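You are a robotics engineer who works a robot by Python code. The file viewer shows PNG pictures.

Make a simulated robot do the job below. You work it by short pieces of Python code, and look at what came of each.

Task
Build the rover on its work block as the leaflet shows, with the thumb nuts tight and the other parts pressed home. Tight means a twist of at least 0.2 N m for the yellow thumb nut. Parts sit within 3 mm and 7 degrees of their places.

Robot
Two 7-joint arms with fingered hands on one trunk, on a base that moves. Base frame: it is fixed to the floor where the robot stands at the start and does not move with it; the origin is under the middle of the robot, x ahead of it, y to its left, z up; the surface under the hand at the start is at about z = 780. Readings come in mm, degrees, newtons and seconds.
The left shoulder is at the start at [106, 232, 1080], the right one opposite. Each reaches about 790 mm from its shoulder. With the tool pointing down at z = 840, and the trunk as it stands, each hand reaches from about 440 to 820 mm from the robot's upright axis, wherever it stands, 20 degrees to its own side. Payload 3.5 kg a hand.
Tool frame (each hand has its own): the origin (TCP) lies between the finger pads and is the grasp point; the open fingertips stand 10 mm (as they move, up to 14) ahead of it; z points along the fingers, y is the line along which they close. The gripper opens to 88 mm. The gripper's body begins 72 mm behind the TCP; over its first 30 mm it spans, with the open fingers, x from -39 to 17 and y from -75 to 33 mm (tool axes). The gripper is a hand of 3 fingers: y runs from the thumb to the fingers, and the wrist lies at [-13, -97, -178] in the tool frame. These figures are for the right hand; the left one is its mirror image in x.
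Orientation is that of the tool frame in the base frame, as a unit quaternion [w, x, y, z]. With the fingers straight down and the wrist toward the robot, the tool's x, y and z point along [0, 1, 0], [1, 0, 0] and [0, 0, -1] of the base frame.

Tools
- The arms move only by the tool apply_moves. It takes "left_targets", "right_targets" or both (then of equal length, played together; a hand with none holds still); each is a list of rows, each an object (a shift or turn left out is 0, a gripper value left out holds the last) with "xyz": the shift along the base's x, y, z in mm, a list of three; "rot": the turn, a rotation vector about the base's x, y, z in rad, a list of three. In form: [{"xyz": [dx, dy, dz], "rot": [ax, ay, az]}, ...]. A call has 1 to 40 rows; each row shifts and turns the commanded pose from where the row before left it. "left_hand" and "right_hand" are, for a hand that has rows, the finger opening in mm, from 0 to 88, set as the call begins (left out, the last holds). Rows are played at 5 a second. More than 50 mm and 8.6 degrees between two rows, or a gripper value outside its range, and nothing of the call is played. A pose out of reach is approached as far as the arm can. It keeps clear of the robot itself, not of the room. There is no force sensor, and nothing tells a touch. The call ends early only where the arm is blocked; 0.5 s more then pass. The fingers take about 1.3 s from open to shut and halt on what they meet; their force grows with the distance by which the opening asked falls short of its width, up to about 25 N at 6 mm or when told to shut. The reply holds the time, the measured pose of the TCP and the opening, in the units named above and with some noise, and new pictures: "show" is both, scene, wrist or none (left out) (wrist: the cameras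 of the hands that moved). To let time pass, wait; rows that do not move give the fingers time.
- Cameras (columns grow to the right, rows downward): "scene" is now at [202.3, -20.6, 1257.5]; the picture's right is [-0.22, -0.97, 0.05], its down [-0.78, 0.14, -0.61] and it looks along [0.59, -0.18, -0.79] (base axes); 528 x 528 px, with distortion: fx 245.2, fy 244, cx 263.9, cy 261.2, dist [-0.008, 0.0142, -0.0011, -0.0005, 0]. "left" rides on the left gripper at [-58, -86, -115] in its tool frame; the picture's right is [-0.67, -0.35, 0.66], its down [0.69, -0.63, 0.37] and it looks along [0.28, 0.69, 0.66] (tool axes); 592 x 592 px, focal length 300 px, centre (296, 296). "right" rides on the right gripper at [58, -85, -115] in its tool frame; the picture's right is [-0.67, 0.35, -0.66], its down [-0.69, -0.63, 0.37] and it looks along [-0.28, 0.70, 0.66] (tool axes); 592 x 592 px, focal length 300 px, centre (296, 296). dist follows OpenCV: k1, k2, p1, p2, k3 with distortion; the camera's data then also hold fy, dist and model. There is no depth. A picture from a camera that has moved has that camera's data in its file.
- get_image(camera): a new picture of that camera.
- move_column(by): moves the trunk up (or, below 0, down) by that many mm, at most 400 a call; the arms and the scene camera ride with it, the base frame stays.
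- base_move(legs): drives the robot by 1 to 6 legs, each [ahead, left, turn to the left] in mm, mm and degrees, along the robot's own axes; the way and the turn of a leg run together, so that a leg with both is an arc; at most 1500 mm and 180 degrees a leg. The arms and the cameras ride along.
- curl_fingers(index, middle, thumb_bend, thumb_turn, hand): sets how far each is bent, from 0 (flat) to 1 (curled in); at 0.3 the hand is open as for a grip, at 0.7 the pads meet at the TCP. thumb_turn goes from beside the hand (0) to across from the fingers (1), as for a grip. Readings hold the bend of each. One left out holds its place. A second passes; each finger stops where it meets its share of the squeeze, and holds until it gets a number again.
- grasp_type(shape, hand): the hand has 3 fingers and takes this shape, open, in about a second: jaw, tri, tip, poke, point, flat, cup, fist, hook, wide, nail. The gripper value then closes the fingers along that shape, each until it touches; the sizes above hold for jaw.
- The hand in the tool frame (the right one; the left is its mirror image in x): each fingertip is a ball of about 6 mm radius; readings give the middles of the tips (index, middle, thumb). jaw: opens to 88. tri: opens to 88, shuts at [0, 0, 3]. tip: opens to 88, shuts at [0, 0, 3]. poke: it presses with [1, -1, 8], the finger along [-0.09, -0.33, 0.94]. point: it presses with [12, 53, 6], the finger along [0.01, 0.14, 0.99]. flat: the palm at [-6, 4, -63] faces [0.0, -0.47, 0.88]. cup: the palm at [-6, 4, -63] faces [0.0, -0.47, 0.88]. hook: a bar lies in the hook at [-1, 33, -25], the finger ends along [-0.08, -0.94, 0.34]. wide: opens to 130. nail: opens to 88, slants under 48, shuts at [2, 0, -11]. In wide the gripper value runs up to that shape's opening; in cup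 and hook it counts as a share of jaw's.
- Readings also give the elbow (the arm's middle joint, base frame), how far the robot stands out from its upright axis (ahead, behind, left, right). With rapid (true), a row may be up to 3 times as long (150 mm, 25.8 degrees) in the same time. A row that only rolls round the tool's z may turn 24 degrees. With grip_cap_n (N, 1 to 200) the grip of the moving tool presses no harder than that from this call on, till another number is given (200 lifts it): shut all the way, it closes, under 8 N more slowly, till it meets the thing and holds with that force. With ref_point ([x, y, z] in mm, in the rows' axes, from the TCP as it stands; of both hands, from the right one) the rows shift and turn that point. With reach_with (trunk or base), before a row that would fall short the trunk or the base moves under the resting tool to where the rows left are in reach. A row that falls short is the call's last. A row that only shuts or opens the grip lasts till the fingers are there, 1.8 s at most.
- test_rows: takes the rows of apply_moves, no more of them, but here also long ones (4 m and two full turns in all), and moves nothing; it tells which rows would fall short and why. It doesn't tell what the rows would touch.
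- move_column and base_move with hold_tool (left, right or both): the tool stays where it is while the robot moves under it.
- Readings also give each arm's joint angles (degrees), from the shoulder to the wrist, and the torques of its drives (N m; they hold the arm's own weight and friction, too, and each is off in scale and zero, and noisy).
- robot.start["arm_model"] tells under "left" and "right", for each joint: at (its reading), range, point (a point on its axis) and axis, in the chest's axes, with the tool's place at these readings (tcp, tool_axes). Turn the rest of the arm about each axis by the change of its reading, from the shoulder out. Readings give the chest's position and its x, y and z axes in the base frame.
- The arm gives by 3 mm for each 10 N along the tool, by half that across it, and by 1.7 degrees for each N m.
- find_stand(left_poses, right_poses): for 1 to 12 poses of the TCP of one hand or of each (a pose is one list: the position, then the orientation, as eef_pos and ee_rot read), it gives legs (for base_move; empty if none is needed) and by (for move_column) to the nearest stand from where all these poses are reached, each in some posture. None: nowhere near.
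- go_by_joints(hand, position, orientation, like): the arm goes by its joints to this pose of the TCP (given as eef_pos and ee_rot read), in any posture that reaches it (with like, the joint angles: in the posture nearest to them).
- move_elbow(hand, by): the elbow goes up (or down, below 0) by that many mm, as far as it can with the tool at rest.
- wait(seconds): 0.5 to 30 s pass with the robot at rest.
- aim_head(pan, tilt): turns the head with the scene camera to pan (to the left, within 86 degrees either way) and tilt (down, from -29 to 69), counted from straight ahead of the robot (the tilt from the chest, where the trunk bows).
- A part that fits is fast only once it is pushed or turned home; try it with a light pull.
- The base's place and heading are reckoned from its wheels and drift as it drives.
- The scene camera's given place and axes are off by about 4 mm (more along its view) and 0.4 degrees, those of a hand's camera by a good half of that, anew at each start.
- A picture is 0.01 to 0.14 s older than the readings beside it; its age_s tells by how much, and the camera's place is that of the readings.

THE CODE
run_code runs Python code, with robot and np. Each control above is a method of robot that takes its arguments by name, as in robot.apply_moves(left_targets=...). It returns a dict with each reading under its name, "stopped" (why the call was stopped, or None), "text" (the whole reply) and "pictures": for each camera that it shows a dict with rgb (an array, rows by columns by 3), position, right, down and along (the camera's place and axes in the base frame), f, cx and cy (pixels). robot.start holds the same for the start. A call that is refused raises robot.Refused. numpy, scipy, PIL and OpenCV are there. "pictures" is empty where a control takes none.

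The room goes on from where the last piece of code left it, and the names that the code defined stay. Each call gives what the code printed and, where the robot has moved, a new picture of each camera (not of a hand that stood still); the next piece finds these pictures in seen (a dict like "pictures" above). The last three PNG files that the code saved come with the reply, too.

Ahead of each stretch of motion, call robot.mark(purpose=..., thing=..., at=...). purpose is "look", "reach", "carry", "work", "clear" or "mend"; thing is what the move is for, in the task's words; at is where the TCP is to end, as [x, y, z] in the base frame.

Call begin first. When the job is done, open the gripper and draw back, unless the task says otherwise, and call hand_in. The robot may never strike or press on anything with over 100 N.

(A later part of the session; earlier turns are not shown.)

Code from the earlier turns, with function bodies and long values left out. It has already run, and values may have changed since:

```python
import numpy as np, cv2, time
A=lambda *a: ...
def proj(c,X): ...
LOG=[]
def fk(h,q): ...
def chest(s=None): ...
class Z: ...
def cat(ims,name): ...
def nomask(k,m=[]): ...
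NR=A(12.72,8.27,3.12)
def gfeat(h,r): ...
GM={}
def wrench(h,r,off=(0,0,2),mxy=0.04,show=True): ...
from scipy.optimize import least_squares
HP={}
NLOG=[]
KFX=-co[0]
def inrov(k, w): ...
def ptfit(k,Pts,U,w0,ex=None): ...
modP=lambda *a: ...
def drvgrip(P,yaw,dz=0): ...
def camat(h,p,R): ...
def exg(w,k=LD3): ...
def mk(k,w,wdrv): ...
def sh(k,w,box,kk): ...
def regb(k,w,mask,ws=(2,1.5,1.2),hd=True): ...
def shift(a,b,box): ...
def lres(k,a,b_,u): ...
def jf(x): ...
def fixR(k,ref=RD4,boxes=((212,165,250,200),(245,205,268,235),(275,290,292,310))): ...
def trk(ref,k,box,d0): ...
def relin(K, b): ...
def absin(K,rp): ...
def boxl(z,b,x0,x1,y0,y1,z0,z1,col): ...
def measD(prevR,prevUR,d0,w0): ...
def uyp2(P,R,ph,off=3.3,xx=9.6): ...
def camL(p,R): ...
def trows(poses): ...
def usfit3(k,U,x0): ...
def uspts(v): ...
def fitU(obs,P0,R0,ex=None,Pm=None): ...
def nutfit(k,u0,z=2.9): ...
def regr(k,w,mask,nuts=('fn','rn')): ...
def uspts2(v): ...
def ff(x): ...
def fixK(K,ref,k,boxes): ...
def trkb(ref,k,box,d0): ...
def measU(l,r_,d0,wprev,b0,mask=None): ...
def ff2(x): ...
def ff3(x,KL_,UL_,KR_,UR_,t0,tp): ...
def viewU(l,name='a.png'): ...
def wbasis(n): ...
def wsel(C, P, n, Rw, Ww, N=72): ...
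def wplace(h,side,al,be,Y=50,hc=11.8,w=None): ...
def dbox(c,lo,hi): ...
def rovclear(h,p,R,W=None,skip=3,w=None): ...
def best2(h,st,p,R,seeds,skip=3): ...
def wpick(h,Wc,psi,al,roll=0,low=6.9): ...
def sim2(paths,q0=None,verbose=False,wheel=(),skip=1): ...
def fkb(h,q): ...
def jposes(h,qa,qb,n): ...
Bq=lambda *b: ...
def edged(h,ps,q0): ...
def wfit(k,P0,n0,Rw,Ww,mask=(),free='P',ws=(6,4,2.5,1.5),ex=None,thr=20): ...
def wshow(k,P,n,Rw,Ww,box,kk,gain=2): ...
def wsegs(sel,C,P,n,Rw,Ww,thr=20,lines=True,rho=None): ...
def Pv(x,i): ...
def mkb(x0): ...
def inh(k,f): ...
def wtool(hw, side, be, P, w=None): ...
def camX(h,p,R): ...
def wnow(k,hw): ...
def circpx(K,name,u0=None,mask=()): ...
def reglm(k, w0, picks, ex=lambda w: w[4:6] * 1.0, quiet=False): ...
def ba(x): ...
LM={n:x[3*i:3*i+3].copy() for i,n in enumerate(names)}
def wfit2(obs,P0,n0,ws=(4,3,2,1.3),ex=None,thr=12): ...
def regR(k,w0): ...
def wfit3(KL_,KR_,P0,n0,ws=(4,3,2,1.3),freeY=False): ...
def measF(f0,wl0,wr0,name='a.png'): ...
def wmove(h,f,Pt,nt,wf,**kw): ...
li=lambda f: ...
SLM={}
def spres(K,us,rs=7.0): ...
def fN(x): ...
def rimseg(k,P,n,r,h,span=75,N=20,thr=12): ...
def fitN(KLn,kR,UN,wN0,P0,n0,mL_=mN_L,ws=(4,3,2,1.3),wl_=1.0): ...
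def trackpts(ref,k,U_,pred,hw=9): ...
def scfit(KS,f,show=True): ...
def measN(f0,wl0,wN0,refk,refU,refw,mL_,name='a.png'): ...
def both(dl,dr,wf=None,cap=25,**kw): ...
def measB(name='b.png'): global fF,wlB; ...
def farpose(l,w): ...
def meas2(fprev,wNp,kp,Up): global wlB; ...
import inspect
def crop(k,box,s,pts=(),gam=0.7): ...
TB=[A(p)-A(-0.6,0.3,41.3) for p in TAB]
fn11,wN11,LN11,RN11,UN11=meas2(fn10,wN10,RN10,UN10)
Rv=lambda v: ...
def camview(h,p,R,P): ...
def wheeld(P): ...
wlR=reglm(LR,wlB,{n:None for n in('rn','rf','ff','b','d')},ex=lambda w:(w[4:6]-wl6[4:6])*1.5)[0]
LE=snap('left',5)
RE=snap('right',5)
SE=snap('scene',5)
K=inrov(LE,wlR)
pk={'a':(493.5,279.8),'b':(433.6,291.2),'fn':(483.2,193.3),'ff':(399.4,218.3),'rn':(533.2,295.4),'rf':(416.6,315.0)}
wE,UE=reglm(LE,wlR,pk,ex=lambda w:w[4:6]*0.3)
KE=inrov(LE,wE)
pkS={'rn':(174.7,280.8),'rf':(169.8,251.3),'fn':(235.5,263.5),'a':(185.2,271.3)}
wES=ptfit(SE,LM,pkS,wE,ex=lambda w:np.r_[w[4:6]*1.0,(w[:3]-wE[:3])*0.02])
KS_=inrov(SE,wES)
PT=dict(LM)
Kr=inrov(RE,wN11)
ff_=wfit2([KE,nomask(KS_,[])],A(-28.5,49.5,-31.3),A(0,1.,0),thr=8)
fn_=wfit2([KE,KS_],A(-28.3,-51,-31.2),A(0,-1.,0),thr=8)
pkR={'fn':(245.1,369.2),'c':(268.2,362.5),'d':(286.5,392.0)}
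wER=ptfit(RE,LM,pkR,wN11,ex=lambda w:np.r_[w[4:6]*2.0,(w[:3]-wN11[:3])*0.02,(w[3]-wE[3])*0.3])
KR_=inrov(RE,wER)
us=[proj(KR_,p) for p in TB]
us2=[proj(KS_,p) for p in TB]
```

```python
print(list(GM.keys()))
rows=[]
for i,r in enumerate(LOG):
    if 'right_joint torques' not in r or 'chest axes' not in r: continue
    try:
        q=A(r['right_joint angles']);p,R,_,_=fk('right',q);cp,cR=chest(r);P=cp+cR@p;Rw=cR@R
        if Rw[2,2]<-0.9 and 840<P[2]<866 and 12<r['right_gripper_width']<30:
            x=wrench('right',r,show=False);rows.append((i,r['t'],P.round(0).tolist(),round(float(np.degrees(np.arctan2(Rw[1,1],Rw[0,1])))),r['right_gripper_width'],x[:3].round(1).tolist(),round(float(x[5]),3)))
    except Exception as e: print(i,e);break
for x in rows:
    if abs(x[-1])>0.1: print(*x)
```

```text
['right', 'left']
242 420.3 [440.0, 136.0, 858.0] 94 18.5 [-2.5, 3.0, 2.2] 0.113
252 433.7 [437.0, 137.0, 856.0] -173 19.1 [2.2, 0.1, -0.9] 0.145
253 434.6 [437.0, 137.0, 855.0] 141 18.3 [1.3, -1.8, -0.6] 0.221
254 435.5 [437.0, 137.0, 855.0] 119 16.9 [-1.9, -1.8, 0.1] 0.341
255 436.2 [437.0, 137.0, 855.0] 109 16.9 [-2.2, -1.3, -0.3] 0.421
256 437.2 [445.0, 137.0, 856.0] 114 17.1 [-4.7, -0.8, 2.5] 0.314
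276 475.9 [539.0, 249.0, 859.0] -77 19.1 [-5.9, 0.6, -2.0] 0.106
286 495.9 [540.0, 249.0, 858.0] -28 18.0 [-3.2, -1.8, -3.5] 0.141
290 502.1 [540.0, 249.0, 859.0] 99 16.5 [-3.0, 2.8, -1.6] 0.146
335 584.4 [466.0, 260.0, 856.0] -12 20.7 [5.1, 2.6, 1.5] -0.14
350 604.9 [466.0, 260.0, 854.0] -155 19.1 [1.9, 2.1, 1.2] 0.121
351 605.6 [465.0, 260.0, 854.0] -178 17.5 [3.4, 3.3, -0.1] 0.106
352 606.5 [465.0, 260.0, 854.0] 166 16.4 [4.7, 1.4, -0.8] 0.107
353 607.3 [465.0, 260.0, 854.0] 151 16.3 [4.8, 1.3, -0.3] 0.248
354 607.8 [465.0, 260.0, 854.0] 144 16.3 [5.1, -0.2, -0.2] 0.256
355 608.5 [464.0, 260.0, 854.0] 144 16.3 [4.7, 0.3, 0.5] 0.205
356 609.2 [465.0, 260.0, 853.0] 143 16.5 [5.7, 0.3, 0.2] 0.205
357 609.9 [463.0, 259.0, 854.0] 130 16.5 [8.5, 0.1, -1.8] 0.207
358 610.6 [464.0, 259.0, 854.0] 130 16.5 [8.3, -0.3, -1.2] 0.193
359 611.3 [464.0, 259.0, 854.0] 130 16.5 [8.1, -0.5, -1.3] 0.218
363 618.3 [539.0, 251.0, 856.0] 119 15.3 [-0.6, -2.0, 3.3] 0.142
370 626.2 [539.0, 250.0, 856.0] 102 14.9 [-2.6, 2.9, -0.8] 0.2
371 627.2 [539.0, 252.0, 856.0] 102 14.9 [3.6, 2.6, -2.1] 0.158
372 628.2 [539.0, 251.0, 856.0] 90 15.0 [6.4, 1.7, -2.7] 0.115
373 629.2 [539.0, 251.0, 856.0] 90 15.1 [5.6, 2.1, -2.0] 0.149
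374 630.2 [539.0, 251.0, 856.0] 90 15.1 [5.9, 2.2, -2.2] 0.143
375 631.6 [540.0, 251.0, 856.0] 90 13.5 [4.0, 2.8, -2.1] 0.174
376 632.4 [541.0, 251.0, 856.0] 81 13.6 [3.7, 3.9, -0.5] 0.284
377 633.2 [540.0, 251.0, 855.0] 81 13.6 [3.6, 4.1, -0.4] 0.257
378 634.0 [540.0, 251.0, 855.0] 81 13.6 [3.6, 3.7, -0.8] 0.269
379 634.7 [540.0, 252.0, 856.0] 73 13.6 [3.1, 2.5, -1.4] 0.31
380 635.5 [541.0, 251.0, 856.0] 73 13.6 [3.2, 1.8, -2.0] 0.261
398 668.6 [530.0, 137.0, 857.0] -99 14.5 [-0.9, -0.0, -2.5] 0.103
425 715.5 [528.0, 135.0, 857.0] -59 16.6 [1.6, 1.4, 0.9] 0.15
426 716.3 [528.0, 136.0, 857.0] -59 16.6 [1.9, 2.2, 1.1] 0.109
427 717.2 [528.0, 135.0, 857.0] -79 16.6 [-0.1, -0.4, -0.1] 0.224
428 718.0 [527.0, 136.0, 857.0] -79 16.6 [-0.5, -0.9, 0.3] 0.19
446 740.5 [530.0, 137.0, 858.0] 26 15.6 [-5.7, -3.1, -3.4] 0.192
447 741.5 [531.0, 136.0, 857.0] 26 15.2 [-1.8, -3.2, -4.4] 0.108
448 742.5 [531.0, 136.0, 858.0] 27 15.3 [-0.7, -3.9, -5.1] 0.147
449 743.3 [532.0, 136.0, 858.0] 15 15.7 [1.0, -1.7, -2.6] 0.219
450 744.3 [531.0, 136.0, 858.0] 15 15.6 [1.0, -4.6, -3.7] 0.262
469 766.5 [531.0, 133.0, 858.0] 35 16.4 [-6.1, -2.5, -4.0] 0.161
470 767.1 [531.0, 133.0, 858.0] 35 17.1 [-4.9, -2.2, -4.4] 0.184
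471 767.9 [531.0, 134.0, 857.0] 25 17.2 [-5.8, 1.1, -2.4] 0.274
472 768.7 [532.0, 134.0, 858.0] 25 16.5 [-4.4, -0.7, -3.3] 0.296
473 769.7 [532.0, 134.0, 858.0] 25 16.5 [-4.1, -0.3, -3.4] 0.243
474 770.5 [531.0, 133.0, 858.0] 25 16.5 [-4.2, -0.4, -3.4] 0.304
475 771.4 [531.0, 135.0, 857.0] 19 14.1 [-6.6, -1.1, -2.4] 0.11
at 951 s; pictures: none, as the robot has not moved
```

```python
print(KFX,GM['right'][1].round(3));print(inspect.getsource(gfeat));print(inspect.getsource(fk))
for i in range(392,480):
    r=LOG[i]
    if 'right_joint torques' not in r or 'chest axes' not in r: continue
    q=A(r['right_joint angles']);p,R,_,_=fk('right',q);cp,cR=chest(r);P=cp+cR@p;Rw=cR@R;x=wrench('right',r,show=False)
    print(i,r['t'],P.round(0).astype(int).tolist(),round(float(np.degrees(np.arctan2(Rw[1,1],Rw[0,1])))),r['right_gripper_width'],x[:3].round(1).tolist(),round(float(x[5]),3),round(float(x[5]+KFX*x[0]),2),q.round().astype(int).tolist(),list(r.get('pictures',{}).keys()))
```

```text
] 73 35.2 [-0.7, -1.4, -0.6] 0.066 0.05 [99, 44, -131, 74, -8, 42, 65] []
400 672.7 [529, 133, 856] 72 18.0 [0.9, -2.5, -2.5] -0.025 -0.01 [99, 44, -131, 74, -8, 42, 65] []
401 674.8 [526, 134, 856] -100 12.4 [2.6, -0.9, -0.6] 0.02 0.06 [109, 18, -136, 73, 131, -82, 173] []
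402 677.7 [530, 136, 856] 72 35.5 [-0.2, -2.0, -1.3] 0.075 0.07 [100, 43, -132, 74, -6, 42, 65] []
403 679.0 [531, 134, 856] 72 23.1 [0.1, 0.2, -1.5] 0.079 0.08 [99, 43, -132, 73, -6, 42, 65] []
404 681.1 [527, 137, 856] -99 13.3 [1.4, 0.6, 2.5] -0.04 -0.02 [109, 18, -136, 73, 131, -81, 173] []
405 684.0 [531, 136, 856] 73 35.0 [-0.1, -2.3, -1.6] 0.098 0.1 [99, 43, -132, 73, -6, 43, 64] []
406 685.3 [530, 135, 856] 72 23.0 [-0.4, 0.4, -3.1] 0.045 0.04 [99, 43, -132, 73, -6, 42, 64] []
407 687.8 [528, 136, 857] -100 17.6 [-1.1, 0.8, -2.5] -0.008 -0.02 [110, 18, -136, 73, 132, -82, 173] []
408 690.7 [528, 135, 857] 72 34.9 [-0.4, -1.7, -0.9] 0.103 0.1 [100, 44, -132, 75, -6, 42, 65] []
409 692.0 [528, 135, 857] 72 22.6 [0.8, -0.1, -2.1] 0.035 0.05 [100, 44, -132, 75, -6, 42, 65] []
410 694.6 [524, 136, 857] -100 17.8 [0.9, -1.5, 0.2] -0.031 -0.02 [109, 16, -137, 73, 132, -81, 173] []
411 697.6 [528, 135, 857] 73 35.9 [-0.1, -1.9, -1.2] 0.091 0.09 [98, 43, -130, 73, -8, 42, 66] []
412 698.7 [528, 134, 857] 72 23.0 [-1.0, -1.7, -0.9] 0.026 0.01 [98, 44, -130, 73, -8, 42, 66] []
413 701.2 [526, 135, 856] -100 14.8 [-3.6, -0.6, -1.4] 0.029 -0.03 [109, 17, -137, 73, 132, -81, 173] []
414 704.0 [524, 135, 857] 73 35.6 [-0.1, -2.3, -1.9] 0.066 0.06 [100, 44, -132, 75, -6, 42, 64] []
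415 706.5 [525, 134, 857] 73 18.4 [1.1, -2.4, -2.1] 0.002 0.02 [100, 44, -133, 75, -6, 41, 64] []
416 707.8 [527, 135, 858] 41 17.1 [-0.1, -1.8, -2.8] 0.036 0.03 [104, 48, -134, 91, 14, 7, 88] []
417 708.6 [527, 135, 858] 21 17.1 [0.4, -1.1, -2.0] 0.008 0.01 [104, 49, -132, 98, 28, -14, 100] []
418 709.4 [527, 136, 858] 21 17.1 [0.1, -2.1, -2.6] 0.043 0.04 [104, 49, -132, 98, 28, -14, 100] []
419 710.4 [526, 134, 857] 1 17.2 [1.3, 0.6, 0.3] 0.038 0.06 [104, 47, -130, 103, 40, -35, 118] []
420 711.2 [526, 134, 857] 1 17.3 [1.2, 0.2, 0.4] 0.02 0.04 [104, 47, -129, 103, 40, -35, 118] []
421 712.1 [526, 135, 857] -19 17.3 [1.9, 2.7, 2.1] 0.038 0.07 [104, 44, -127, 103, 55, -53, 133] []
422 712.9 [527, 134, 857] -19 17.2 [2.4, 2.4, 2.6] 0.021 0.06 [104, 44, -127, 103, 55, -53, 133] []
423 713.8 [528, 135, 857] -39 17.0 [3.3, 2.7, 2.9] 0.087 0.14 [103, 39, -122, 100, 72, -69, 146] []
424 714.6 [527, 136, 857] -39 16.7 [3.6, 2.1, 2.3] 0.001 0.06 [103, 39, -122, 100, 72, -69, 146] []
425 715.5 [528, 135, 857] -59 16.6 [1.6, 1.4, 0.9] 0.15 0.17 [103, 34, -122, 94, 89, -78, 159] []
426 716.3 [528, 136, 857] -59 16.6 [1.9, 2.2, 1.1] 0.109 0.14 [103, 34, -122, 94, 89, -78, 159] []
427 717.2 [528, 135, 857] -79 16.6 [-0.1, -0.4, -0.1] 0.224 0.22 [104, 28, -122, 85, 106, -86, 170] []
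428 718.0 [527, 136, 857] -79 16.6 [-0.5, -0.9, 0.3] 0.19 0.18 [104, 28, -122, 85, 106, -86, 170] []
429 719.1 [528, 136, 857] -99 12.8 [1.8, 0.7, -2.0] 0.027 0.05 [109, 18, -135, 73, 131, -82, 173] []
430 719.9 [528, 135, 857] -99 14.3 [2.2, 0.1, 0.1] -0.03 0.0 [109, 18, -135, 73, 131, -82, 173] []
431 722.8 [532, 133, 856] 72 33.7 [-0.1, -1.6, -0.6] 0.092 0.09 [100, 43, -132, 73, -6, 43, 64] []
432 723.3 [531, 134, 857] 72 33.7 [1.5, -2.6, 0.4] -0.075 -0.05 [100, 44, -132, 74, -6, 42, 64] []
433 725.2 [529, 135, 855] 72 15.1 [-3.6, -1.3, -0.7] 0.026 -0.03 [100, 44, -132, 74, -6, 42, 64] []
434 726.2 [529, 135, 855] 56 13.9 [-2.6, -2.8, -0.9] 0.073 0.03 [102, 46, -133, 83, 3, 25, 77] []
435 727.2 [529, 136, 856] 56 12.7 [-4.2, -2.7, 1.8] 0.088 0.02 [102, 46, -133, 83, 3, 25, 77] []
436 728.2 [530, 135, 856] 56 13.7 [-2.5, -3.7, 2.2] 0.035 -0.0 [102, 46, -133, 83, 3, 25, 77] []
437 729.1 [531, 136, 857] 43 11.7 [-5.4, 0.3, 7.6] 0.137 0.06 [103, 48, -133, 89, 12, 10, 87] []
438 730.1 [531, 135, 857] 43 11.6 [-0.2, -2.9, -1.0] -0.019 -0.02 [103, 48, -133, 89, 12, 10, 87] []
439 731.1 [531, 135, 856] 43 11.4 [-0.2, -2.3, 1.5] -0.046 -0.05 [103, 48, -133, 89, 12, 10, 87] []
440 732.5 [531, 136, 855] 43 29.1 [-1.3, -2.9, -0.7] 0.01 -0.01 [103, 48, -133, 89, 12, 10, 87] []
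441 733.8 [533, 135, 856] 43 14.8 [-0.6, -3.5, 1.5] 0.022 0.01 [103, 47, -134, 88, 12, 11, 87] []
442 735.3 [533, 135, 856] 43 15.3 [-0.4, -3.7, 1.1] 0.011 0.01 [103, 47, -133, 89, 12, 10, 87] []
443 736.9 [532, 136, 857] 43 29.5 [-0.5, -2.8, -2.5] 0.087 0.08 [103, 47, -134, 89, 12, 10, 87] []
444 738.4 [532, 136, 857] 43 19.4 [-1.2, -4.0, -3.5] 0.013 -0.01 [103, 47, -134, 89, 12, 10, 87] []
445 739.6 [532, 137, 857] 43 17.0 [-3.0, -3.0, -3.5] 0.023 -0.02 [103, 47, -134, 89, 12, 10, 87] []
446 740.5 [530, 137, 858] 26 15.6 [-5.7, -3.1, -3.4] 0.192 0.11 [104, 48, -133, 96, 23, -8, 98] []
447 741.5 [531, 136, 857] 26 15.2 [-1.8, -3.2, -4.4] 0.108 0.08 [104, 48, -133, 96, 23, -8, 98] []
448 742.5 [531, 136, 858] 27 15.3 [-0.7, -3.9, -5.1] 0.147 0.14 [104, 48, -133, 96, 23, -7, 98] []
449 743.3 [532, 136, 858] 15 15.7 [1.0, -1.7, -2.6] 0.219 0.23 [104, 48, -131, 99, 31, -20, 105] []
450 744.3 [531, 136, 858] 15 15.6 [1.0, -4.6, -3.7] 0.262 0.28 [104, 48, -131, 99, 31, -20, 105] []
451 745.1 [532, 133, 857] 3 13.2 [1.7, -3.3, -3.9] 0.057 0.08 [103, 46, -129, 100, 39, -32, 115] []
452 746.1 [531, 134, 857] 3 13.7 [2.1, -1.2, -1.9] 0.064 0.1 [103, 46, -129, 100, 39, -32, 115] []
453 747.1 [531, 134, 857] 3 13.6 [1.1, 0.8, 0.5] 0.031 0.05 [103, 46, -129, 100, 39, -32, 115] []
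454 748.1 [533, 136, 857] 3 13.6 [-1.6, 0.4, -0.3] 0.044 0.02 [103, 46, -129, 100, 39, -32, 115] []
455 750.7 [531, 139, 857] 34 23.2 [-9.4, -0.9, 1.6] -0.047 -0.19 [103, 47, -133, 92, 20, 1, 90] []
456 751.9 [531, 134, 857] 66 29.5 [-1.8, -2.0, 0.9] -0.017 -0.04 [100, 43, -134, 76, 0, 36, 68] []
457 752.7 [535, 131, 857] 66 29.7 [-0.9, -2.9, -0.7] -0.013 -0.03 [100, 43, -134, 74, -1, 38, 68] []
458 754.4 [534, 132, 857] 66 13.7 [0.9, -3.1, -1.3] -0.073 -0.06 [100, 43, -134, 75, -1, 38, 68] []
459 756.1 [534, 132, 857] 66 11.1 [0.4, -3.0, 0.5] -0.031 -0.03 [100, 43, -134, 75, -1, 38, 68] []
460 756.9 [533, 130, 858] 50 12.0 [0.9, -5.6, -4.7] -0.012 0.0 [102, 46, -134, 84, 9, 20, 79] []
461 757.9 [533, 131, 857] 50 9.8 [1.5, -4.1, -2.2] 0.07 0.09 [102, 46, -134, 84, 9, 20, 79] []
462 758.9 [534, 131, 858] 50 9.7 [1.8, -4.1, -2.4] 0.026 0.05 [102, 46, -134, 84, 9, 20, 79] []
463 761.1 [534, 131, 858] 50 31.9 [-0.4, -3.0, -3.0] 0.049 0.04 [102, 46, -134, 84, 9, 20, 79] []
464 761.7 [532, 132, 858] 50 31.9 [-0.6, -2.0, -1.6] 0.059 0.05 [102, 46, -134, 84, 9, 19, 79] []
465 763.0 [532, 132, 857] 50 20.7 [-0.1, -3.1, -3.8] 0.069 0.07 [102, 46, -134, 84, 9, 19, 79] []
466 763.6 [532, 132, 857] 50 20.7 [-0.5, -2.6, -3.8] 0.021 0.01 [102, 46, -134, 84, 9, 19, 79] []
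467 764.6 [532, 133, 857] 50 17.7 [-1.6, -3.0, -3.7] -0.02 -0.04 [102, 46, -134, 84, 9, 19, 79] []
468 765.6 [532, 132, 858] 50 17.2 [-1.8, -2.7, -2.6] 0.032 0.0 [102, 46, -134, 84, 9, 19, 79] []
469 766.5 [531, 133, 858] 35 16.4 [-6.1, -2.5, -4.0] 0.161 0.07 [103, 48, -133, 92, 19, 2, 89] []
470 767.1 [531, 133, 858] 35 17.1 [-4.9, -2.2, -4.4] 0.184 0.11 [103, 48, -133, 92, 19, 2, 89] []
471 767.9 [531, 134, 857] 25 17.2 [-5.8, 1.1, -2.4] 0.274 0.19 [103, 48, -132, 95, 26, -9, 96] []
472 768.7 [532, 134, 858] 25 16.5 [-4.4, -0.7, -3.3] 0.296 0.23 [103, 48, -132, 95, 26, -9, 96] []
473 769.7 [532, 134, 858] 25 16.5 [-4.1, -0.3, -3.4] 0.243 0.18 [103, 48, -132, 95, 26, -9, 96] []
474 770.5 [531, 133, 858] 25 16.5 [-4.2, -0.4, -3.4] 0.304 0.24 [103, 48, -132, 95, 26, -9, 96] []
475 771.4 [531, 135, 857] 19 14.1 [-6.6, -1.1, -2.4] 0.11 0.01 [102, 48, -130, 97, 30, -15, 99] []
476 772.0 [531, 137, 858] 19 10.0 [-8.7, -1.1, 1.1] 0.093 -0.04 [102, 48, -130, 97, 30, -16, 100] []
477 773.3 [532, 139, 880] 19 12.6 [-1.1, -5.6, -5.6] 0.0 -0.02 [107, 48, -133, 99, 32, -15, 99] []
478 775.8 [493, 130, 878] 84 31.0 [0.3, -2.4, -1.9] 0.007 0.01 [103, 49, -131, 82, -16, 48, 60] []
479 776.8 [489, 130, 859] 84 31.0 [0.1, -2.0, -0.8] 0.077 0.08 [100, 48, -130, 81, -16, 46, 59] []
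at 951 s; pictures: none, as the robot has not moved
```

```python
for i in [251,252,253,254,255,256,349,350,352,353,354,357,359,374,375,376,379,380,412,415,416,422,425,427,428,429,444,445,446,449,450,451,465,468,469,472,474,475,476]:
    r=LOG[i];x=wrench('right',r,show=False);xl=wrench('left',r,show=False)
    q=A(r['left_joint angles']);p,R,_,_=fk('left',q);cp,cR=chest(r);PLf=cp+cR@p
    print(i,r['right_gripper_width'],np.round(r['right_fingertips'],1).tolist(),x[:3].round(1).tolist(),round(float(x[5]),2),'| L',PLf.round().astype(int).tolist(),r['left_gripper_width'])
print([k for k in LOG[472].keys()]);print(LOG[472]['text'][:1500])
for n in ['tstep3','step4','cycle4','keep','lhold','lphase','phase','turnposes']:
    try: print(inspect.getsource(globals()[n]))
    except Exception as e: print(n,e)
```

```text
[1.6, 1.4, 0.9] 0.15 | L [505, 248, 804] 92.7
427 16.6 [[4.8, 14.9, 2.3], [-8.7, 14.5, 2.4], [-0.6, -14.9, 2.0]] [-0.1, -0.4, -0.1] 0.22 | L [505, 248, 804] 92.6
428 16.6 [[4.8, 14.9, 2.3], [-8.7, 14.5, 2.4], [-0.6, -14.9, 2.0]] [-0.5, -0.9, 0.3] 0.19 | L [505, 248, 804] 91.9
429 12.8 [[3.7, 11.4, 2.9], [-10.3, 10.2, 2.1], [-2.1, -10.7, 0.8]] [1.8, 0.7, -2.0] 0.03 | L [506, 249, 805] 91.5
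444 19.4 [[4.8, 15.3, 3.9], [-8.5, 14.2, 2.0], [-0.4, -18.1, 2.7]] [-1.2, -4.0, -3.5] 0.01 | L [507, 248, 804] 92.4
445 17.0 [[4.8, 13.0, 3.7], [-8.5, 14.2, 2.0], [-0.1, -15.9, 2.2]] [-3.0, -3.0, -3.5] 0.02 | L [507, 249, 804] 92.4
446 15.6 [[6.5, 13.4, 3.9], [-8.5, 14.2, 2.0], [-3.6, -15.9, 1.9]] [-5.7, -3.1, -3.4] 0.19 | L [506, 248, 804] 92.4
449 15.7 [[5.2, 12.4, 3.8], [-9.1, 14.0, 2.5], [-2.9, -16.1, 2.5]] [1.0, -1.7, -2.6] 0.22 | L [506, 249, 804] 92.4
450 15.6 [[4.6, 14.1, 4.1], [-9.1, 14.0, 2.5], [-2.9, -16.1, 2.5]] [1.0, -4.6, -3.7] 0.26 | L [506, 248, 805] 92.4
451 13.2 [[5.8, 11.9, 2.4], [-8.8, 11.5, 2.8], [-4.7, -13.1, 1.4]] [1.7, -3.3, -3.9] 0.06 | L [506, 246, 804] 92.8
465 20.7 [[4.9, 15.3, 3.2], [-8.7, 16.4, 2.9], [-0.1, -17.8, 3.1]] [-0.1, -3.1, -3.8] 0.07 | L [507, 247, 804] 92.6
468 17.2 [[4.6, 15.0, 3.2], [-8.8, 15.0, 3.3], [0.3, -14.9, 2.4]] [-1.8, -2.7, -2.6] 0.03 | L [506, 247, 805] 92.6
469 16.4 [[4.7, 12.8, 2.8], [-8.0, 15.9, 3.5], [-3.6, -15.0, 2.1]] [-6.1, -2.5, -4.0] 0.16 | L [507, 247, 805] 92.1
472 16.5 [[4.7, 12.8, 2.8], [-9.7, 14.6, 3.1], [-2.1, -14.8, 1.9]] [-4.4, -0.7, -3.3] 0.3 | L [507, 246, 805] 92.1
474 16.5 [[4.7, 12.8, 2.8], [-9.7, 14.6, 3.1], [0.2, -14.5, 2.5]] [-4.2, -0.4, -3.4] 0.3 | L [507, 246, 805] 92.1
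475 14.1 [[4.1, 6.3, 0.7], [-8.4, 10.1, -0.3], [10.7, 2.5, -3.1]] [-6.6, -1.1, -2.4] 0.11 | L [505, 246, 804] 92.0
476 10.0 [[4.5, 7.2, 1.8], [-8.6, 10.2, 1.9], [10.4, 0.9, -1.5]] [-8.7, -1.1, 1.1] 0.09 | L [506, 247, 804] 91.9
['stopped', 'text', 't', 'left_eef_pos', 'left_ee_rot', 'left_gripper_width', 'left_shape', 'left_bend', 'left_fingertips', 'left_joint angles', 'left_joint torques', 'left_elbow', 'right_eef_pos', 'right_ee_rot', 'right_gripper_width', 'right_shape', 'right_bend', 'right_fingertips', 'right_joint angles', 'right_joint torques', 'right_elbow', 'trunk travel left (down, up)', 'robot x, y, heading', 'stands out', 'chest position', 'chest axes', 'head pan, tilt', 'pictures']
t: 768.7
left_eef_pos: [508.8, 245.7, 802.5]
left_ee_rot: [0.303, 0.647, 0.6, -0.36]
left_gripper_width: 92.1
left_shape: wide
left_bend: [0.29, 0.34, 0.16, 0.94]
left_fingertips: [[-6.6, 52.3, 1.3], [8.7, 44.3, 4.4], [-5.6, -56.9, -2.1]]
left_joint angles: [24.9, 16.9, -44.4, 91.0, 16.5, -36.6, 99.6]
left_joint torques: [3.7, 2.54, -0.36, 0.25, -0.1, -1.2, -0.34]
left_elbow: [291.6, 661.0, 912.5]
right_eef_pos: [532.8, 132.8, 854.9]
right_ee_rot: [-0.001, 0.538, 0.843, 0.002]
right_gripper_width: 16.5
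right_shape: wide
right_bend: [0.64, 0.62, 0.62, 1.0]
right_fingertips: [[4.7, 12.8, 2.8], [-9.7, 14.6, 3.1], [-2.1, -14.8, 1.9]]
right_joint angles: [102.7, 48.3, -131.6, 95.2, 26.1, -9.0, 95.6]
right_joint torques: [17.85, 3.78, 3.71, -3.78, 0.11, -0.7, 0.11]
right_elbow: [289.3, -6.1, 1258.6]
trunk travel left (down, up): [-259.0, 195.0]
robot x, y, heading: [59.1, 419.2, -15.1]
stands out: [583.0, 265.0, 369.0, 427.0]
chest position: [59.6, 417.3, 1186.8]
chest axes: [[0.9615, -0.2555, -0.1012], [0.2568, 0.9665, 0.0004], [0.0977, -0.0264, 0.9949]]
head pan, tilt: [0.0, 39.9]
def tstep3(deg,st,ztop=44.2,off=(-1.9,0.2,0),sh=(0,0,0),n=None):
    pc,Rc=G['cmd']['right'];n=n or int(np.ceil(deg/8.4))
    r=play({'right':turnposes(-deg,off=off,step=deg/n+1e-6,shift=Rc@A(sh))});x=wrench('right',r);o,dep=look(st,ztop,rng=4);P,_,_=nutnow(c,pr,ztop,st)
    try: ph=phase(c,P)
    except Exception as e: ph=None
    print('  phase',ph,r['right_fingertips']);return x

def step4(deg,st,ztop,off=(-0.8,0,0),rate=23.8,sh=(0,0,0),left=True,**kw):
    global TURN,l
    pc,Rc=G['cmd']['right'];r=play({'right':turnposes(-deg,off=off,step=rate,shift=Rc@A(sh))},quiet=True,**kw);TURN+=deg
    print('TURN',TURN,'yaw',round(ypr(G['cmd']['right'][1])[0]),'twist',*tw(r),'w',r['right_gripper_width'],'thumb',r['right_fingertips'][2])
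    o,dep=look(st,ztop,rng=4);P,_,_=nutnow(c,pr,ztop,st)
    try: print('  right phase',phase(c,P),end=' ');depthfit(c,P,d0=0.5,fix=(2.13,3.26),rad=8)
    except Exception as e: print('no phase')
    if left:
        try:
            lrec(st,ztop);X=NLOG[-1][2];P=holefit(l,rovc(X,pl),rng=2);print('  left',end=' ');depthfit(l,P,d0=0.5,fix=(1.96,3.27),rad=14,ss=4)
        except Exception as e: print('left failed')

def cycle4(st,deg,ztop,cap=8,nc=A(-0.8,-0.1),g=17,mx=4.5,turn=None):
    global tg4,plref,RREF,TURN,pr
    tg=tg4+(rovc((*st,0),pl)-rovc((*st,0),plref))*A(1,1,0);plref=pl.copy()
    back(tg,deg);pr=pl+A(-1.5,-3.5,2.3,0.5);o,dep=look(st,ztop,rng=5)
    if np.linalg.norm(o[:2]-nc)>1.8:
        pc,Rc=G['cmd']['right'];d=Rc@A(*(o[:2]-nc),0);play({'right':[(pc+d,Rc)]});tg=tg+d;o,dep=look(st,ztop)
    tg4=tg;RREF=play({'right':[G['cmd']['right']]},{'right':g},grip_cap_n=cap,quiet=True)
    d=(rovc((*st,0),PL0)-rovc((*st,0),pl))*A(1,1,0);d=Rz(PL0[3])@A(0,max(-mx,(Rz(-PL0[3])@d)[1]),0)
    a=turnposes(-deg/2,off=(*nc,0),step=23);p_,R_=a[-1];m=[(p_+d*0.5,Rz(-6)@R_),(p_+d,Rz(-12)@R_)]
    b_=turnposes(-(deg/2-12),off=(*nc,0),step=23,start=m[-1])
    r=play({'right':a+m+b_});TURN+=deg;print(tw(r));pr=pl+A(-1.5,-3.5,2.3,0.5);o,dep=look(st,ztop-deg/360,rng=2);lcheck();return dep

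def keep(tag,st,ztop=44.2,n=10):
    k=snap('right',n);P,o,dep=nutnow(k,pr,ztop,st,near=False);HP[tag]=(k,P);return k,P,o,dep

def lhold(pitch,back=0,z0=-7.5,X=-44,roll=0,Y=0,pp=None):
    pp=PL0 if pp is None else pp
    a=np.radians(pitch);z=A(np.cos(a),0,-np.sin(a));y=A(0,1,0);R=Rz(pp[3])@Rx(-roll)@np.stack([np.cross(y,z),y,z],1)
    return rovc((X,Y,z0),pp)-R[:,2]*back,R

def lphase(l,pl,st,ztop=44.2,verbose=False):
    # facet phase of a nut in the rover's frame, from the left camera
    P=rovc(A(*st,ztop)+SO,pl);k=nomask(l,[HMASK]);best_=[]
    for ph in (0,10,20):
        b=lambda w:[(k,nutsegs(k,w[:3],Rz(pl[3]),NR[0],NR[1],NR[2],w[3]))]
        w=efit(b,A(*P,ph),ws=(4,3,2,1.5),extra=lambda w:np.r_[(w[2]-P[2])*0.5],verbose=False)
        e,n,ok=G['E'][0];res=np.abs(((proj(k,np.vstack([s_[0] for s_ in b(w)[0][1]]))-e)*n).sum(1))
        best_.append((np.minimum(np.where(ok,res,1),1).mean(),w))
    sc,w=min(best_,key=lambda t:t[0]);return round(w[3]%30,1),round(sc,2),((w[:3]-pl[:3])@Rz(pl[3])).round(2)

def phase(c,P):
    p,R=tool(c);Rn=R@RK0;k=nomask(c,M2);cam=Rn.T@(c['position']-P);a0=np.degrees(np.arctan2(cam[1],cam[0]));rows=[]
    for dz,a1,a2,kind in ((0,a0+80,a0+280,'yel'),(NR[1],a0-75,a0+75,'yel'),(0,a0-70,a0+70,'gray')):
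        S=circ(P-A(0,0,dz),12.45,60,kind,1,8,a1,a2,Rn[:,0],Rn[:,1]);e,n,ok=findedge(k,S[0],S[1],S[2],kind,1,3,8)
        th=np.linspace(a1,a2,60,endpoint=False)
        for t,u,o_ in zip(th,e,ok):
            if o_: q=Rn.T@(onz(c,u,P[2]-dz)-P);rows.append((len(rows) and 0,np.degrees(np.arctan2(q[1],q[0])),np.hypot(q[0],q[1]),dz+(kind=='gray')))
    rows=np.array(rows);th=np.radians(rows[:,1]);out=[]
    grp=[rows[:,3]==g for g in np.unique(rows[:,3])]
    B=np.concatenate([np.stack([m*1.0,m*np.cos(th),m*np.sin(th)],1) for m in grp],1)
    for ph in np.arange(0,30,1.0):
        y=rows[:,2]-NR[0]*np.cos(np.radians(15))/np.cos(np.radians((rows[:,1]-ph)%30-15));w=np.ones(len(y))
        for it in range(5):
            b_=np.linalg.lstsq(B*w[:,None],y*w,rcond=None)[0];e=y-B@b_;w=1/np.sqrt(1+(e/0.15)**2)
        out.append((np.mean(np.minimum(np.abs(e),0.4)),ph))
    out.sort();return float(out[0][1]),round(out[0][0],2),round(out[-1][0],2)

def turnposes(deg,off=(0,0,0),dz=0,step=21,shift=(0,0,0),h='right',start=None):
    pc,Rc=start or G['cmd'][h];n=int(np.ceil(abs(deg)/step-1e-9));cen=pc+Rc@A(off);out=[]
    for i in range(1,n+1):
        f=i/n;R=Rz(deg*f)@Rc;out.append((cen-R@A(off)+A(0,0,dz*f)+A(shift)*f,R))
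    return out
at 951 s; pictures: none, as the robot has not moved
```

```python
for i in [250,251,252,253,254,255,256,349,350,352,353,354,357,359,374,375,376,379,380,412,415,416,422,425]:
    r=LOG[i];x=wrench('right',r,show=False)
    print(i,r['right_shape'],r['right_gripper_width'],r['right_bend'],np.round(r['right_fingertips'],1).tolist(),x[:3].round(1).tolist(),round(float(x[5]),2),np.round(r['right_eef_pos'],1).tolist(),np.round(r['right_joint angles']).astype(int).tolist())
print(NR,list(HP.keys()),len(NLOG))
for e in NLOG[-16:]: print([ (np.round(v,2).tolist() if isinstance(v,(np.ndarray,float,int,tuple,list)) and not isinstance(v,dict) and np.ndim(np.array(v,dtype=object))<=1 and all(np.isscalar(u) for u in np.atleast_1d(np.array(v,dtype=object))) else type(v).__name__) for v in e])
```

```text
250 wide 23.8 [0.62, 0.62, 0.59, 1.0] [[4.0, 16.4, 1.7], [-9.2, 16.6, 1.5], [1.1, -15.7, 2.2]] [-1.3, 1.9, -1.2] -0.03 [441.5, 137.5, 853.2] [82, 37, -93, 104, 128, -134, -127]
251 wide 19.4 [0.63, 0.63, 0.61, 1.0] [[6.0, 14.1, 3.4], [-9.4, 15.0, 1.4], [-5.3, -15.1, 1.3]] [0.2, 0.3, -1.5] 0.03 [441.2, 137.0, 853.1] [83, 38, -94, 91, 144, -119, -108]
252 wide 19.1 [0.63, 0.63, 0.61, 1.0] [[5.6, 15.2, 2.9], [-9.0, 13.2, 2.4], [-4.1, -14.0, 1.7]] [2.2, 0.1, -0.9] 0.15 [440.4, 136.8, 853.3] [79, 46, -90, 88, 149, -100, -90]
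253 wide 18.3 [0.61, 0.63, 0.62, 1.0] [[6.1, 15.6, 2.7], [-8.8, 15.0, 1.2], [-2.9, -13.7, 1.7]] [1.3, -1.8, -0.6] 0.22 [440.3, 136.6, 853.5] [73, 59, -87, 99, 140, -68, -70]
254 wide 16.9 [0.61, 0.64, 0.62, 1.0] [[6.1, 15.6, 2.7], [-9.7, 14.1, 1.8], [-2.8, -12.2, 0.9]] [-1.9, -1.8, 0.1] 0.34 [439.8, 136.5, 854.9] [73, 65, -90, 107, 130, -48, -55]
255 wide 16.9 [0.6, 0.64, 0.62, 1.0] [[6.1, 15.6, 2.7], [-9.3, 12.6, 2.1], [-2.8, -12.2, 0.9]] [-2.2, -1.3, -0.3] 0.42 [439.7, 136.4, 854.9] [74, 67, -92, 111, 122, -39, -46]
256 wide 17.1 [0.58, 0.69, 0.63, 0.99] [[7.2, 18.0, 4.3], [-9.0, 9.7, 1.2], [2.8, -12.4, 2.8]] [-4.7, -0.8, 2.5] 0.31 [448.0, 139.3, 853.4] [72, 65, -90, 106, 128, -46, -52]
349 wide 18.6 [0.63, 0.64, 0.61, 1.0] [[5.5, 14.8, 2.8], [-9.4, 14.6, 2.0], [-3.4, -14.2, 2.2]] [1.5, 1.9, 1.2] 0.07 [469.5, 258.9, 853.8] [84, 15, -86, 60, 150, -136, -107]
350 wide 19.1 [0.62, 0.64, 0.6, 1.0] [[4.1, 14.7, 3.6], [-9.4, 14.6, 2.0], [-2.2, -15.6, 1.5]] [1.9, 2.1, 1.2] 0.12 [469.2, 259.4, 852.2] [84, 15, -86, 60, 150, -136, -107]
352 wide 16.4 [0.63, 0.64, 0.62, 1.0] [[5.1, 13.7, 3.0], [-10.3, 13.2, 2.6], [-2.1, -14.6, 1.3]] [4.7, 1.4, -0.8] 0.11 [468.7, 258.1, 853.3] [81, 21, -83, 60, 154, -119, -89]
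353 wide 16.3 [0.64, 0.64, 0.62, 1.0] [[5.1, 13.7, 3.0], [-10.4, 12.5, 3.3], [-2.8, -14.5, 1.6]] [4.8, 1.3, -0.3] 0.25 [468.3, 257.8, 853.3] [79, 26, -81, 64, 151, -108, -81]
354 wide 16.3 [0.64, 0.64, 0.62, 1.0] [[5.1, 13.7, 3.0], [-9.9, 14.5, 2.9], [-2.8, -14.5, 1.6]] [5.1, -0.2, -0.2] 0.26 [468.2, 257.7, 853.3] [78, 28, -80, 66, 149, -104, -78]
357 wide 16.5 [0.64, 0.64, 0.62, 1.0] [[6.4, 13.0, 2.5], [-8.7, 14.1, 1.6], [-4.4, -13.6, 2.1]] [8.5, 0.1, -1.8] 0.21 [468.0, 258.6, 853.1] [76, 33, -80, 73, 146, -92, -71]
359 wide 16.5 [0.64, 0.64, 0.62, 1.0] [[6.4, 13.0, 2.5], [-8.7, 14.1, 1.6], [-4.4, -13.6, 2.1]] [8.1, -0.5, -1.3] 0.22 [468.0, 258.6, 853.1] [76, 33, -80, 73, 146, -92, -72]
374 wide 15.1 [0.64, 0.64, 0.63, 1.0] [[5.0, 13.4, 3.2], [-10.2, 13.3, 3.2], [-2.1, -12.6, 2.6]] [5.9, 2.2, -2.2] 0.14 [541.6, 249.3, 854.7] [67, 31, -62, 66, 125, -79, -46]
375 wide 13.5 [0.65, 0.65, 0.63, 1.0] [[4.8, 12.2, 2.3], [-10.4, 12.3, 1.7], [-0.5, -13.1, 2.5]] [4.0, 2.8, -2.1] 0.17 [543.0, 250.5, 853.7] [67, 31, -62, 66, 125, -79, -47]
376 wide 13.6 [0.65, 0.65, 0.63, 1.0] [[4.8, 12.2, 2.3], [-8.7, 11.6, 3.5], [-0.5, -13.1, 2.5]] [3.7, 3.9, -0.5] 0.28 [543.4, 250.6, 853.6] [66, 34, -63, 72, 119, -71, -38]
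379 wide 13.6 [0.65, 0.65, 0.63, 1.0] [[4.8, 12.2, 2.3], [-8.7, 11.6, 3.5], [-1.8, -13.3, 2.6]] [3.1, 2.5, -1.4] 0.31 [543.0, 251.0, 854.8] [65, 36, -64, 77, 112, -64, -29]
380 wide 13.6 [0.65, 0.65, 0.63, 1.0] [[4.8, 12.2, 2.3], [-8.7, 11.6, 3.5], [-1.8, -13.3, 2.6]] [3.2, 1.8, -2.0] 0.26 [543.0, 250.9, 854.8] [65, 36, -64, 76, 112, -64, -29]
412 wide 23.0 [0.62, 0.62, 0.58, 1.0] [[5.3, 15.3, 3.0], [-8.7, 15.2, 2.8], [-0.4, -18.4, 2.1]] [-1.0, -1.7, -0.9] 0.03 [530.3, 133.5, 853.7] [98, 44, -130, 73, -8, 42, 66]
415 wide 18.4 [0.62, 0.64, 0.6, 1.0] [[5.5, 15.2, 2.6], [-8.2, 12.6, 2.3], [0.2, -16.2, 1.1]] [1.1, -2.4, -2.1] 0.0 [526.7, 133.3, 855.1] [100, 44, -133, 75, -6, 41, 64]
416 wide 17.1 [0.63, 0.64, 0.6, 1.0] [[3.9, 14.0, 2.8], [-10.2, 12.8, 2.5], [-1.2, -15.4, 2.2]] [-0.1, -1.8, -2.8] 0.04 [526.1, 133.6, 854.3] [104, 48, -134, 91, 14, 7, 88]
422 wide 17.2 [0.62, 0.64, 0.6, 1.0] [[3.8, 15.0, 3.4], [-8.5, 13.2, 3.5], [-0.8, -15.9, 2.4]] [2.4, 2.4, 2.6] 0.02 [528.5, 133.7, 854.7] [104, 44, -127, 103, 55, -53, 133]
425 wide 16.6 [0.62, 0.64, 0.61, 1.0] [[4.8, 14.9, 2.3], [-8.5, 13.2, 3.5], [-0.6, -14.9, 2.0]] [1.6, 1.4, 0.9] 0.15 [529.6, 133.9, 854.6] [103, 34, -122, 94, 89, -78, 159]
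[12.72  8.27  3.12] ['n2_71', 'n2_left', 'n1_a', 'n2_far', 'n2_c0', 'n2_c1', 'n1_b', 'n2_b', 't-36_238', 't-36_476', 't-36_714', 't-36_952', 't36_172', 't36_344', 't36_516', 't36_688'] 21
[1237, 23.6, [-59.61, -39.07, 45.53], 'dict']
[1279, 0.0, [-57.6, -36.6, 44.5], 'dict']
[1321, 29.5, [-56.87, -36.46, 44.73], 'dict']
[1342, 4.0, [-59.5, -38.65, 45.0], 'dict']
[1363, 13.8, [-59.53, -38.52, 44.98], 'dict']
[1384, 23.8, [-59.54, -38.47, 44.97], 'dict']
[1405, 5.5, [-59.4, -38.31, 44.98], 'dict']
[1428, 18.5, [-59.01, -38.22, 44.85], 'dict']
[1428, 19.3, [-58.85, -38.44, 44.78], 'dict']
[1428, 19.1, [-57.58, -37.45, 45.74], 'dict']
[1449, 19.3, [-57.42, -37.27, 45.4], 'dict']
[1472, 26.4, [-57.3, -37.36, 45.34], 'dict']
[1488, 19.2, [-56.95, -37.16, 45.25], 'dict']
[1504, 0.3, [-56.36, -36.53, 44.49], 'dict']
[28, 25.1, [-58.86, 35.25, 45.74], 'dict']
[28, 2.5, [-58.83, 35.24, 45.7], 'dict']
at 951 s; pictures: none, as the robot has not moved
```

```python
h='right';idx=[i for i,r in enumerate(LOG) if h+'_joint torques' in r and 'chest axes' in r]
Fm=np.zeros((len(idx),7,21));Tq=np.array([LOG[i][h+'_joint torques'] for i in idx]);Qa=np.array([LOG[i][h+'_joint angles'] for i in idx])
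for n,i in enumerate(idx):
    f=gfeat(h,LOG[i])
    for j in range(7): Fm[n,j,3*j:]=f[j][:-1]
# direction of the last motion of each joint
Sg=np.zeros_like(Qa)
for n in range(1,len(idx)):
    d=Qa[n]-Qa[n-1];Sg[n]=np.where(np.abs(d)>0.6,np.sign(d),Sg[n-1])
dup=np.array([(np.abs(Qa-q).max(1)<4).sum() for q in Qa]);sd0=GM[h][1]
def model(x,F_,S_): return (1+x[21:28])*(F_@x[:21]+x[35:42]*S_)+x[28:35]
def res(x):
    e=(model(x,Fm,Sg)-Tq)/sd0
    e=np.sign(e)*1.5*np.sqrt(np.log1p((e/1.5)**2))/np.sqrt(np.sqrt(dup))[:,None]
    return np.r_[e.ravel(),x[21:28]/0.06,x[:21]*1e-3]
A_=np.concatenate([Fm/sd0[None,:,None]]).reshape(-1,21);x0=np.r_[np.linalg.lstsq(A_,(Tq/sd0).ravel(),rcond=1e-6)[0],np.zeros(21)]
S_=least_squares(res,x0);xg=S_.x;cv_=np.linalg.pinv(S_.jac.T@S_.jac)
e=Tq-model(xg,Fm,Sg);sd1=1.48*np.median(np.abs(e),0)
print('scale',xg[21:28].round(3),np.sqrt(np.diag(cv_))[21:28].round(3));print('zero',xg[28:35].round(3));print('fric',xg[35:42].round(3),np.sqrt(np.diag(cv_))[35:42].round(3));print('sd',sd1.round(3),sd0.round(3))
def wr2(i,mxy=0.04,off=(0,0,2)):
    n=idx.index(i);r=LOG[i];ee=e[n]/(1+xg[21:28]);p,R,pts,axs=fk(h,Qa[n]);pc=p+R@A(off)
    J=np.c_[np.cross(axs,pc-pts)/1000,axs]@np.kron(np.eye(2),R)
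    Aa=np.vstack([J/sd1[:,None],np.diag([0,0,0,1/mxy,1/mxy,0])]);x=np.linalg.lstsq(Aa,np.r_[ee/sd1,np.zeros(6)],rcond=None)[0];return x,np.sqrt(np.linalg.inv(Aa.T@Aa)[5,5]),np.abs((ee-J@x)/sd1).max()
for grp in ([250,251,252,253,254,255],[347,348,349,350,351,352,353,354,355,356,357,358,359],[372,373,374,375,376,377,378,379,380],list(range(414,431)),list(range(443,453)),list(range(463,477))):
    print()
    for i in grp:
        if i in idx: x,s_,m_=wr2(i);print(i,x[:3].round(1).tolist(),x[3:5].round(2).tolist(),'twist %.3f +- %.3f res %.1f'%(x[5],s_,m_))
```

```text
scale [ 0.09 -0.33 -0.17  0.11  0.11  0.01  0.  ] [0.04 0.02 0.03 0.04 0.04 0.04 0.06]
zero [ 0.02  0.18  0.55  0.1   0.   -0.03 -0.06]
fric [ 0.04 -0.12 -0.01 -0.03  0.01 -0.   -0.  ] [0.04 0.05 0.02 0.02 0.01 0.01 0.  ]
sd [0.62 0.44 0.23 0.36 0.12 0.12 0.04] [0.55 0.37 0.15 0.24 0.08 0.06 0.03]

250 [-1.2, 1.9, -0.7] [-0.0, -0.0] twist -0.037 +- 0.049 res 1.1
251 [0.4, 0.5, -2.1] [0.0, -0.01] twist 0.042 +- 0.050 res 1.3
252 [2.5, -0.1, -1.3] [-0.01, -0.01] twist 0.151 +- 0.051 res 1.0
253 [1.7, -2.3, -1.3] [-0.0, -0.01] twist 0.231 +- 0.052 res 0.8
254 [-1.3, -3.0, -1.4] [-0.01, -0.01] twist 0.343 +- 0.053 res 1.5
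255 [-1.7, -2.5, -2.0] [-0.0, -0.01] twist 0.420 +- 0.054 res 0.7

347 [-2.1, 3.9, -0.8] [0.0, -0.01] twist 0.021 +- 0.049 res 1.0
348 [-0.2, 2.4, 0.5] [0.0, -0.0] twist 0.043 +- 0.050 res 1.2
349 [1.4, 2.1, 1.2] [-0.0, 0.0] twist 0.080 +- 0.050 res 0.7
350 [1.8, 2.4, 1.3] [-0.0, 0.01] twist 0.137 +- 0.050 res 1.2
351 [3.8, 3.5, -0.5] [-0.0, -0.01] twist 0.125 +- 0.051 res 1.4
352 [5.2, 1.5, -1.4] [-0.0, -0.01] twist 0.125 +- 0.052 res 1.4
353 [5.2, 1.3, -0.7] [-0.0, -0.0] twist 0.262 +- 0.052 res 0.8
354 [5.6, -0.2, -0.7] [0.0, -0.0] twist 0.275 +- 0.052 res 1.4
355 [5.1, 0.3, 0.1] [-0.0, -0.0] twist 0.218 +- 0.052 res 0.2
356 [6.1, 0.4, -0.1] [0.0, 0.0] twist 0.221 +- 0.052 res 0.3
357 [8.9, -0.2, -1.8] [-0.0, -0.01] twist 0.231 +- 0.052 res 1.4
358 [8.6, -0.4, -1.2] [-0.0, 0.0] twist 0.215 +- 0.052 res 0.3
359 [8.6, -0.8, -1.4] [-0.0, -0.0] twist 0.239 +- 0.052 res 0.6

372 [6.1, 1.9, -2.2] [-0.01, 0.0] twist 0.125 +- 0.053 res 1.3
373 [5.4, 2.2, -1.6] [-0.01, 0.0] twist 0.155 +- 0.053 res 0.9
374 [5.6, 2.3, -1.8] [-0.01, 0.0] twist 0.150 +- 0.053 res 0.7
375 [3.8, 2.9, -1.7] [-0.01, 0.0] twist 0.178 +- 0.053 res 0.8
376 [3.5, 3.8, -0.1] [-0.01, -0.0] twist 0.288 +- 0.054 res 1.5
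377 [3.4, 4.2, 0.1] [-0.01, 0.0] twist 0.261 +- 0.054 res 1.1
378 [3.4, 3.8, -0.3] [-0.01, 0.0] twist 0.274 +- 0.054 res 1.2
379 [3.0, 2.2, -1.3] [-0.01, -0.0] twist 0.319 +- 0.054 res 1.5
380 [3.0, 1.8, -1.8] [-0.01, 0.0] twist 0.270 +- 0.054 res 0.8

414 [-0.1, -0.5, -0.4] [-0.0, -0.0] twist 0.030 +- 0.054 res 1.1
415 [1.0, -0.2, -0.1] [-0.0, -0.0] twist -0.023 +- 0.054 res 0.4
416 [0.4, 2.5, 2.1] [-0.0, 0.0] twist 0.021 +- 0.052 res 0.8
417 [1.7, 2.7, 2.3] [-0.0, 0.01] twist -0.007 +- 0.052 res 0.6
418 [1.4, 1.5, 1.6] [0.0, 0.0] twist 0.021 +- 0.052 res 0.4
419 [3.0, 2.1, 2.3] [-0.0, -0.01] twist 0.002 +- 0.052 res 0.8
420 [2.7, 1.3, 1.7] [-0.0, 0.0] twist -0.001 +- 0.052 res 0.2
421 [2.8, 1.7, 1.4] [-0.0, -0.0] twist 0.019 +- 0.053 res 0.5
422 [3.2, 1.3, 1.6] [-0.0, 0.0] twist 0.013 +- 0.053 res 0.3
423 [3.4, 1.3, 1.5] [-0.0, -0.0] twist 0.082 +- 0.054 res 1.1
424 [3.5, 0.7, 0.5] [0.01, 0.0] twist 0.006 +- 0.054 res 1.1
425 [1.7, 0.6, 0.7] [-0.01, -0.0] twist 0.132 +- 0.053 res 1.4
426 [1.8, 1.5, 0.6] [-0.0, 0.0] twist 0.106 +- 0.053 res 0.4
427 [0.1, -0.9, -0.1] [-0.0, -0.0] twist 0.199 +- 0.053 res 1.0
428 [-0.4, -1.2, 0.1] [0.0, -0.0] twist 0.168 +- 0.053 res 0.5
429 [1.7, 0.5, -1.2] [-0.01, 0.0] twist 0.024 +- 0.052 res 1.2
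430 [2.1, -0.1, 0.1] [-0.0, -0.0] twist -0.036 +- 0.052 res 0.3

443 [0.0, 0.6, 1.2] [0.0, -0.0] twist 0.058 +- 0.052 res 1.2
444 [-0.6, -1.2, -0.2] [0.0, -0.0] twist -0.007 +- 0.052 res 0.5
445 [-2.4, -0.1, -0.1] [-0.0, 0.0] twist 0.010 +- 0.052 res 0.4
446 [-4.8, -2.3, -2.0] [-0.0, -0.0] twist 0.179 +- 0.052 res 0.4
447 [-0.8, -0.3, -1.0] [0.0, -0.0] twist 0.084 +- 0.052 res 0.2
448 [0.3, -0.8, -1.4] [0.0, 0.0] twist 0.123 +- 0.052 res 0.4
449 [2.4, 1.3, 0.8] [-0.0, 0.0] twist 0.191 +- 0.052 res 0.8
450 [2.2, -1.8, -0.5] [-0.0, -0.0] twist 0.231 +- 0.052 res 0.7
451 [3.2, -1.7, -2.3] [-0.0, -0.0] twist 0.031 +- 0.052 res 0.1
452 [3.7, 0.2, -0.3] [-0.0, 0.0] twist 0.043 +- 0.052 res 0.8

463 [-0.1, 0.2, 0.7] [0.0, 0.0] twist 0.035 +- 0.053 res 0.6
464 [-0.2, 0.8, 1.5] [-0.0, -0.0] twist 0.039 +- 0.053 res 0.6
465 [0.3, -0.1, -0.8] [0.0, -0.0] twist 0.043 +- 0.053 res 1.2
466 [-0.2, 0.5, -0.4] [-0.0, 0.0] twist 0.005 +- 0.053 res 0.4
467 [-1.2, -0.3, -0.7] [0.0, -0.0] twist -0.039 +- 0.053 res 0.4
468 [-1.5, 0.1, 0.5] [0.0, -0.0] twist 0.016 +- 0.053 res 0.3
469 [-5.2, -0.8, -1.8] [0.0, -0.0] twist 0.147 +- 0.052 res 1.0
470 [-4.1, -0.6, -2.4] [-0.0, -0.0] twist 0.162 +- 0.052 res 0.8
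471 [-4.8, 2.0, -1.2] [-0.0, -0.0] twist 0.255 +- 0.052 res 0.7
472 [-3.3, 0.9, -1.4] [0.0, -0.0] twist 0.274 +- 0.052 res 0.7
473 [-3.0, 1.5, -1.3] [0.0, -0.0] twist 0.220 +- 0.052 res 0.4
474 [-3.1, 1.3, -1.5] [0.0, -0.0] twist 0.277 +- 0.052 res 0.5
475 [-5.8, -1.9, -2.8] [-0.0, -0.01] twist 0.090 +- 0.052 res 1.3
476 [-8.0, -2.4, 0.6] [-0.0, -0.01] twist 0.079 +- 0.052 res 1.3
at 951 s; pictures: none, as the robot has not moved
```

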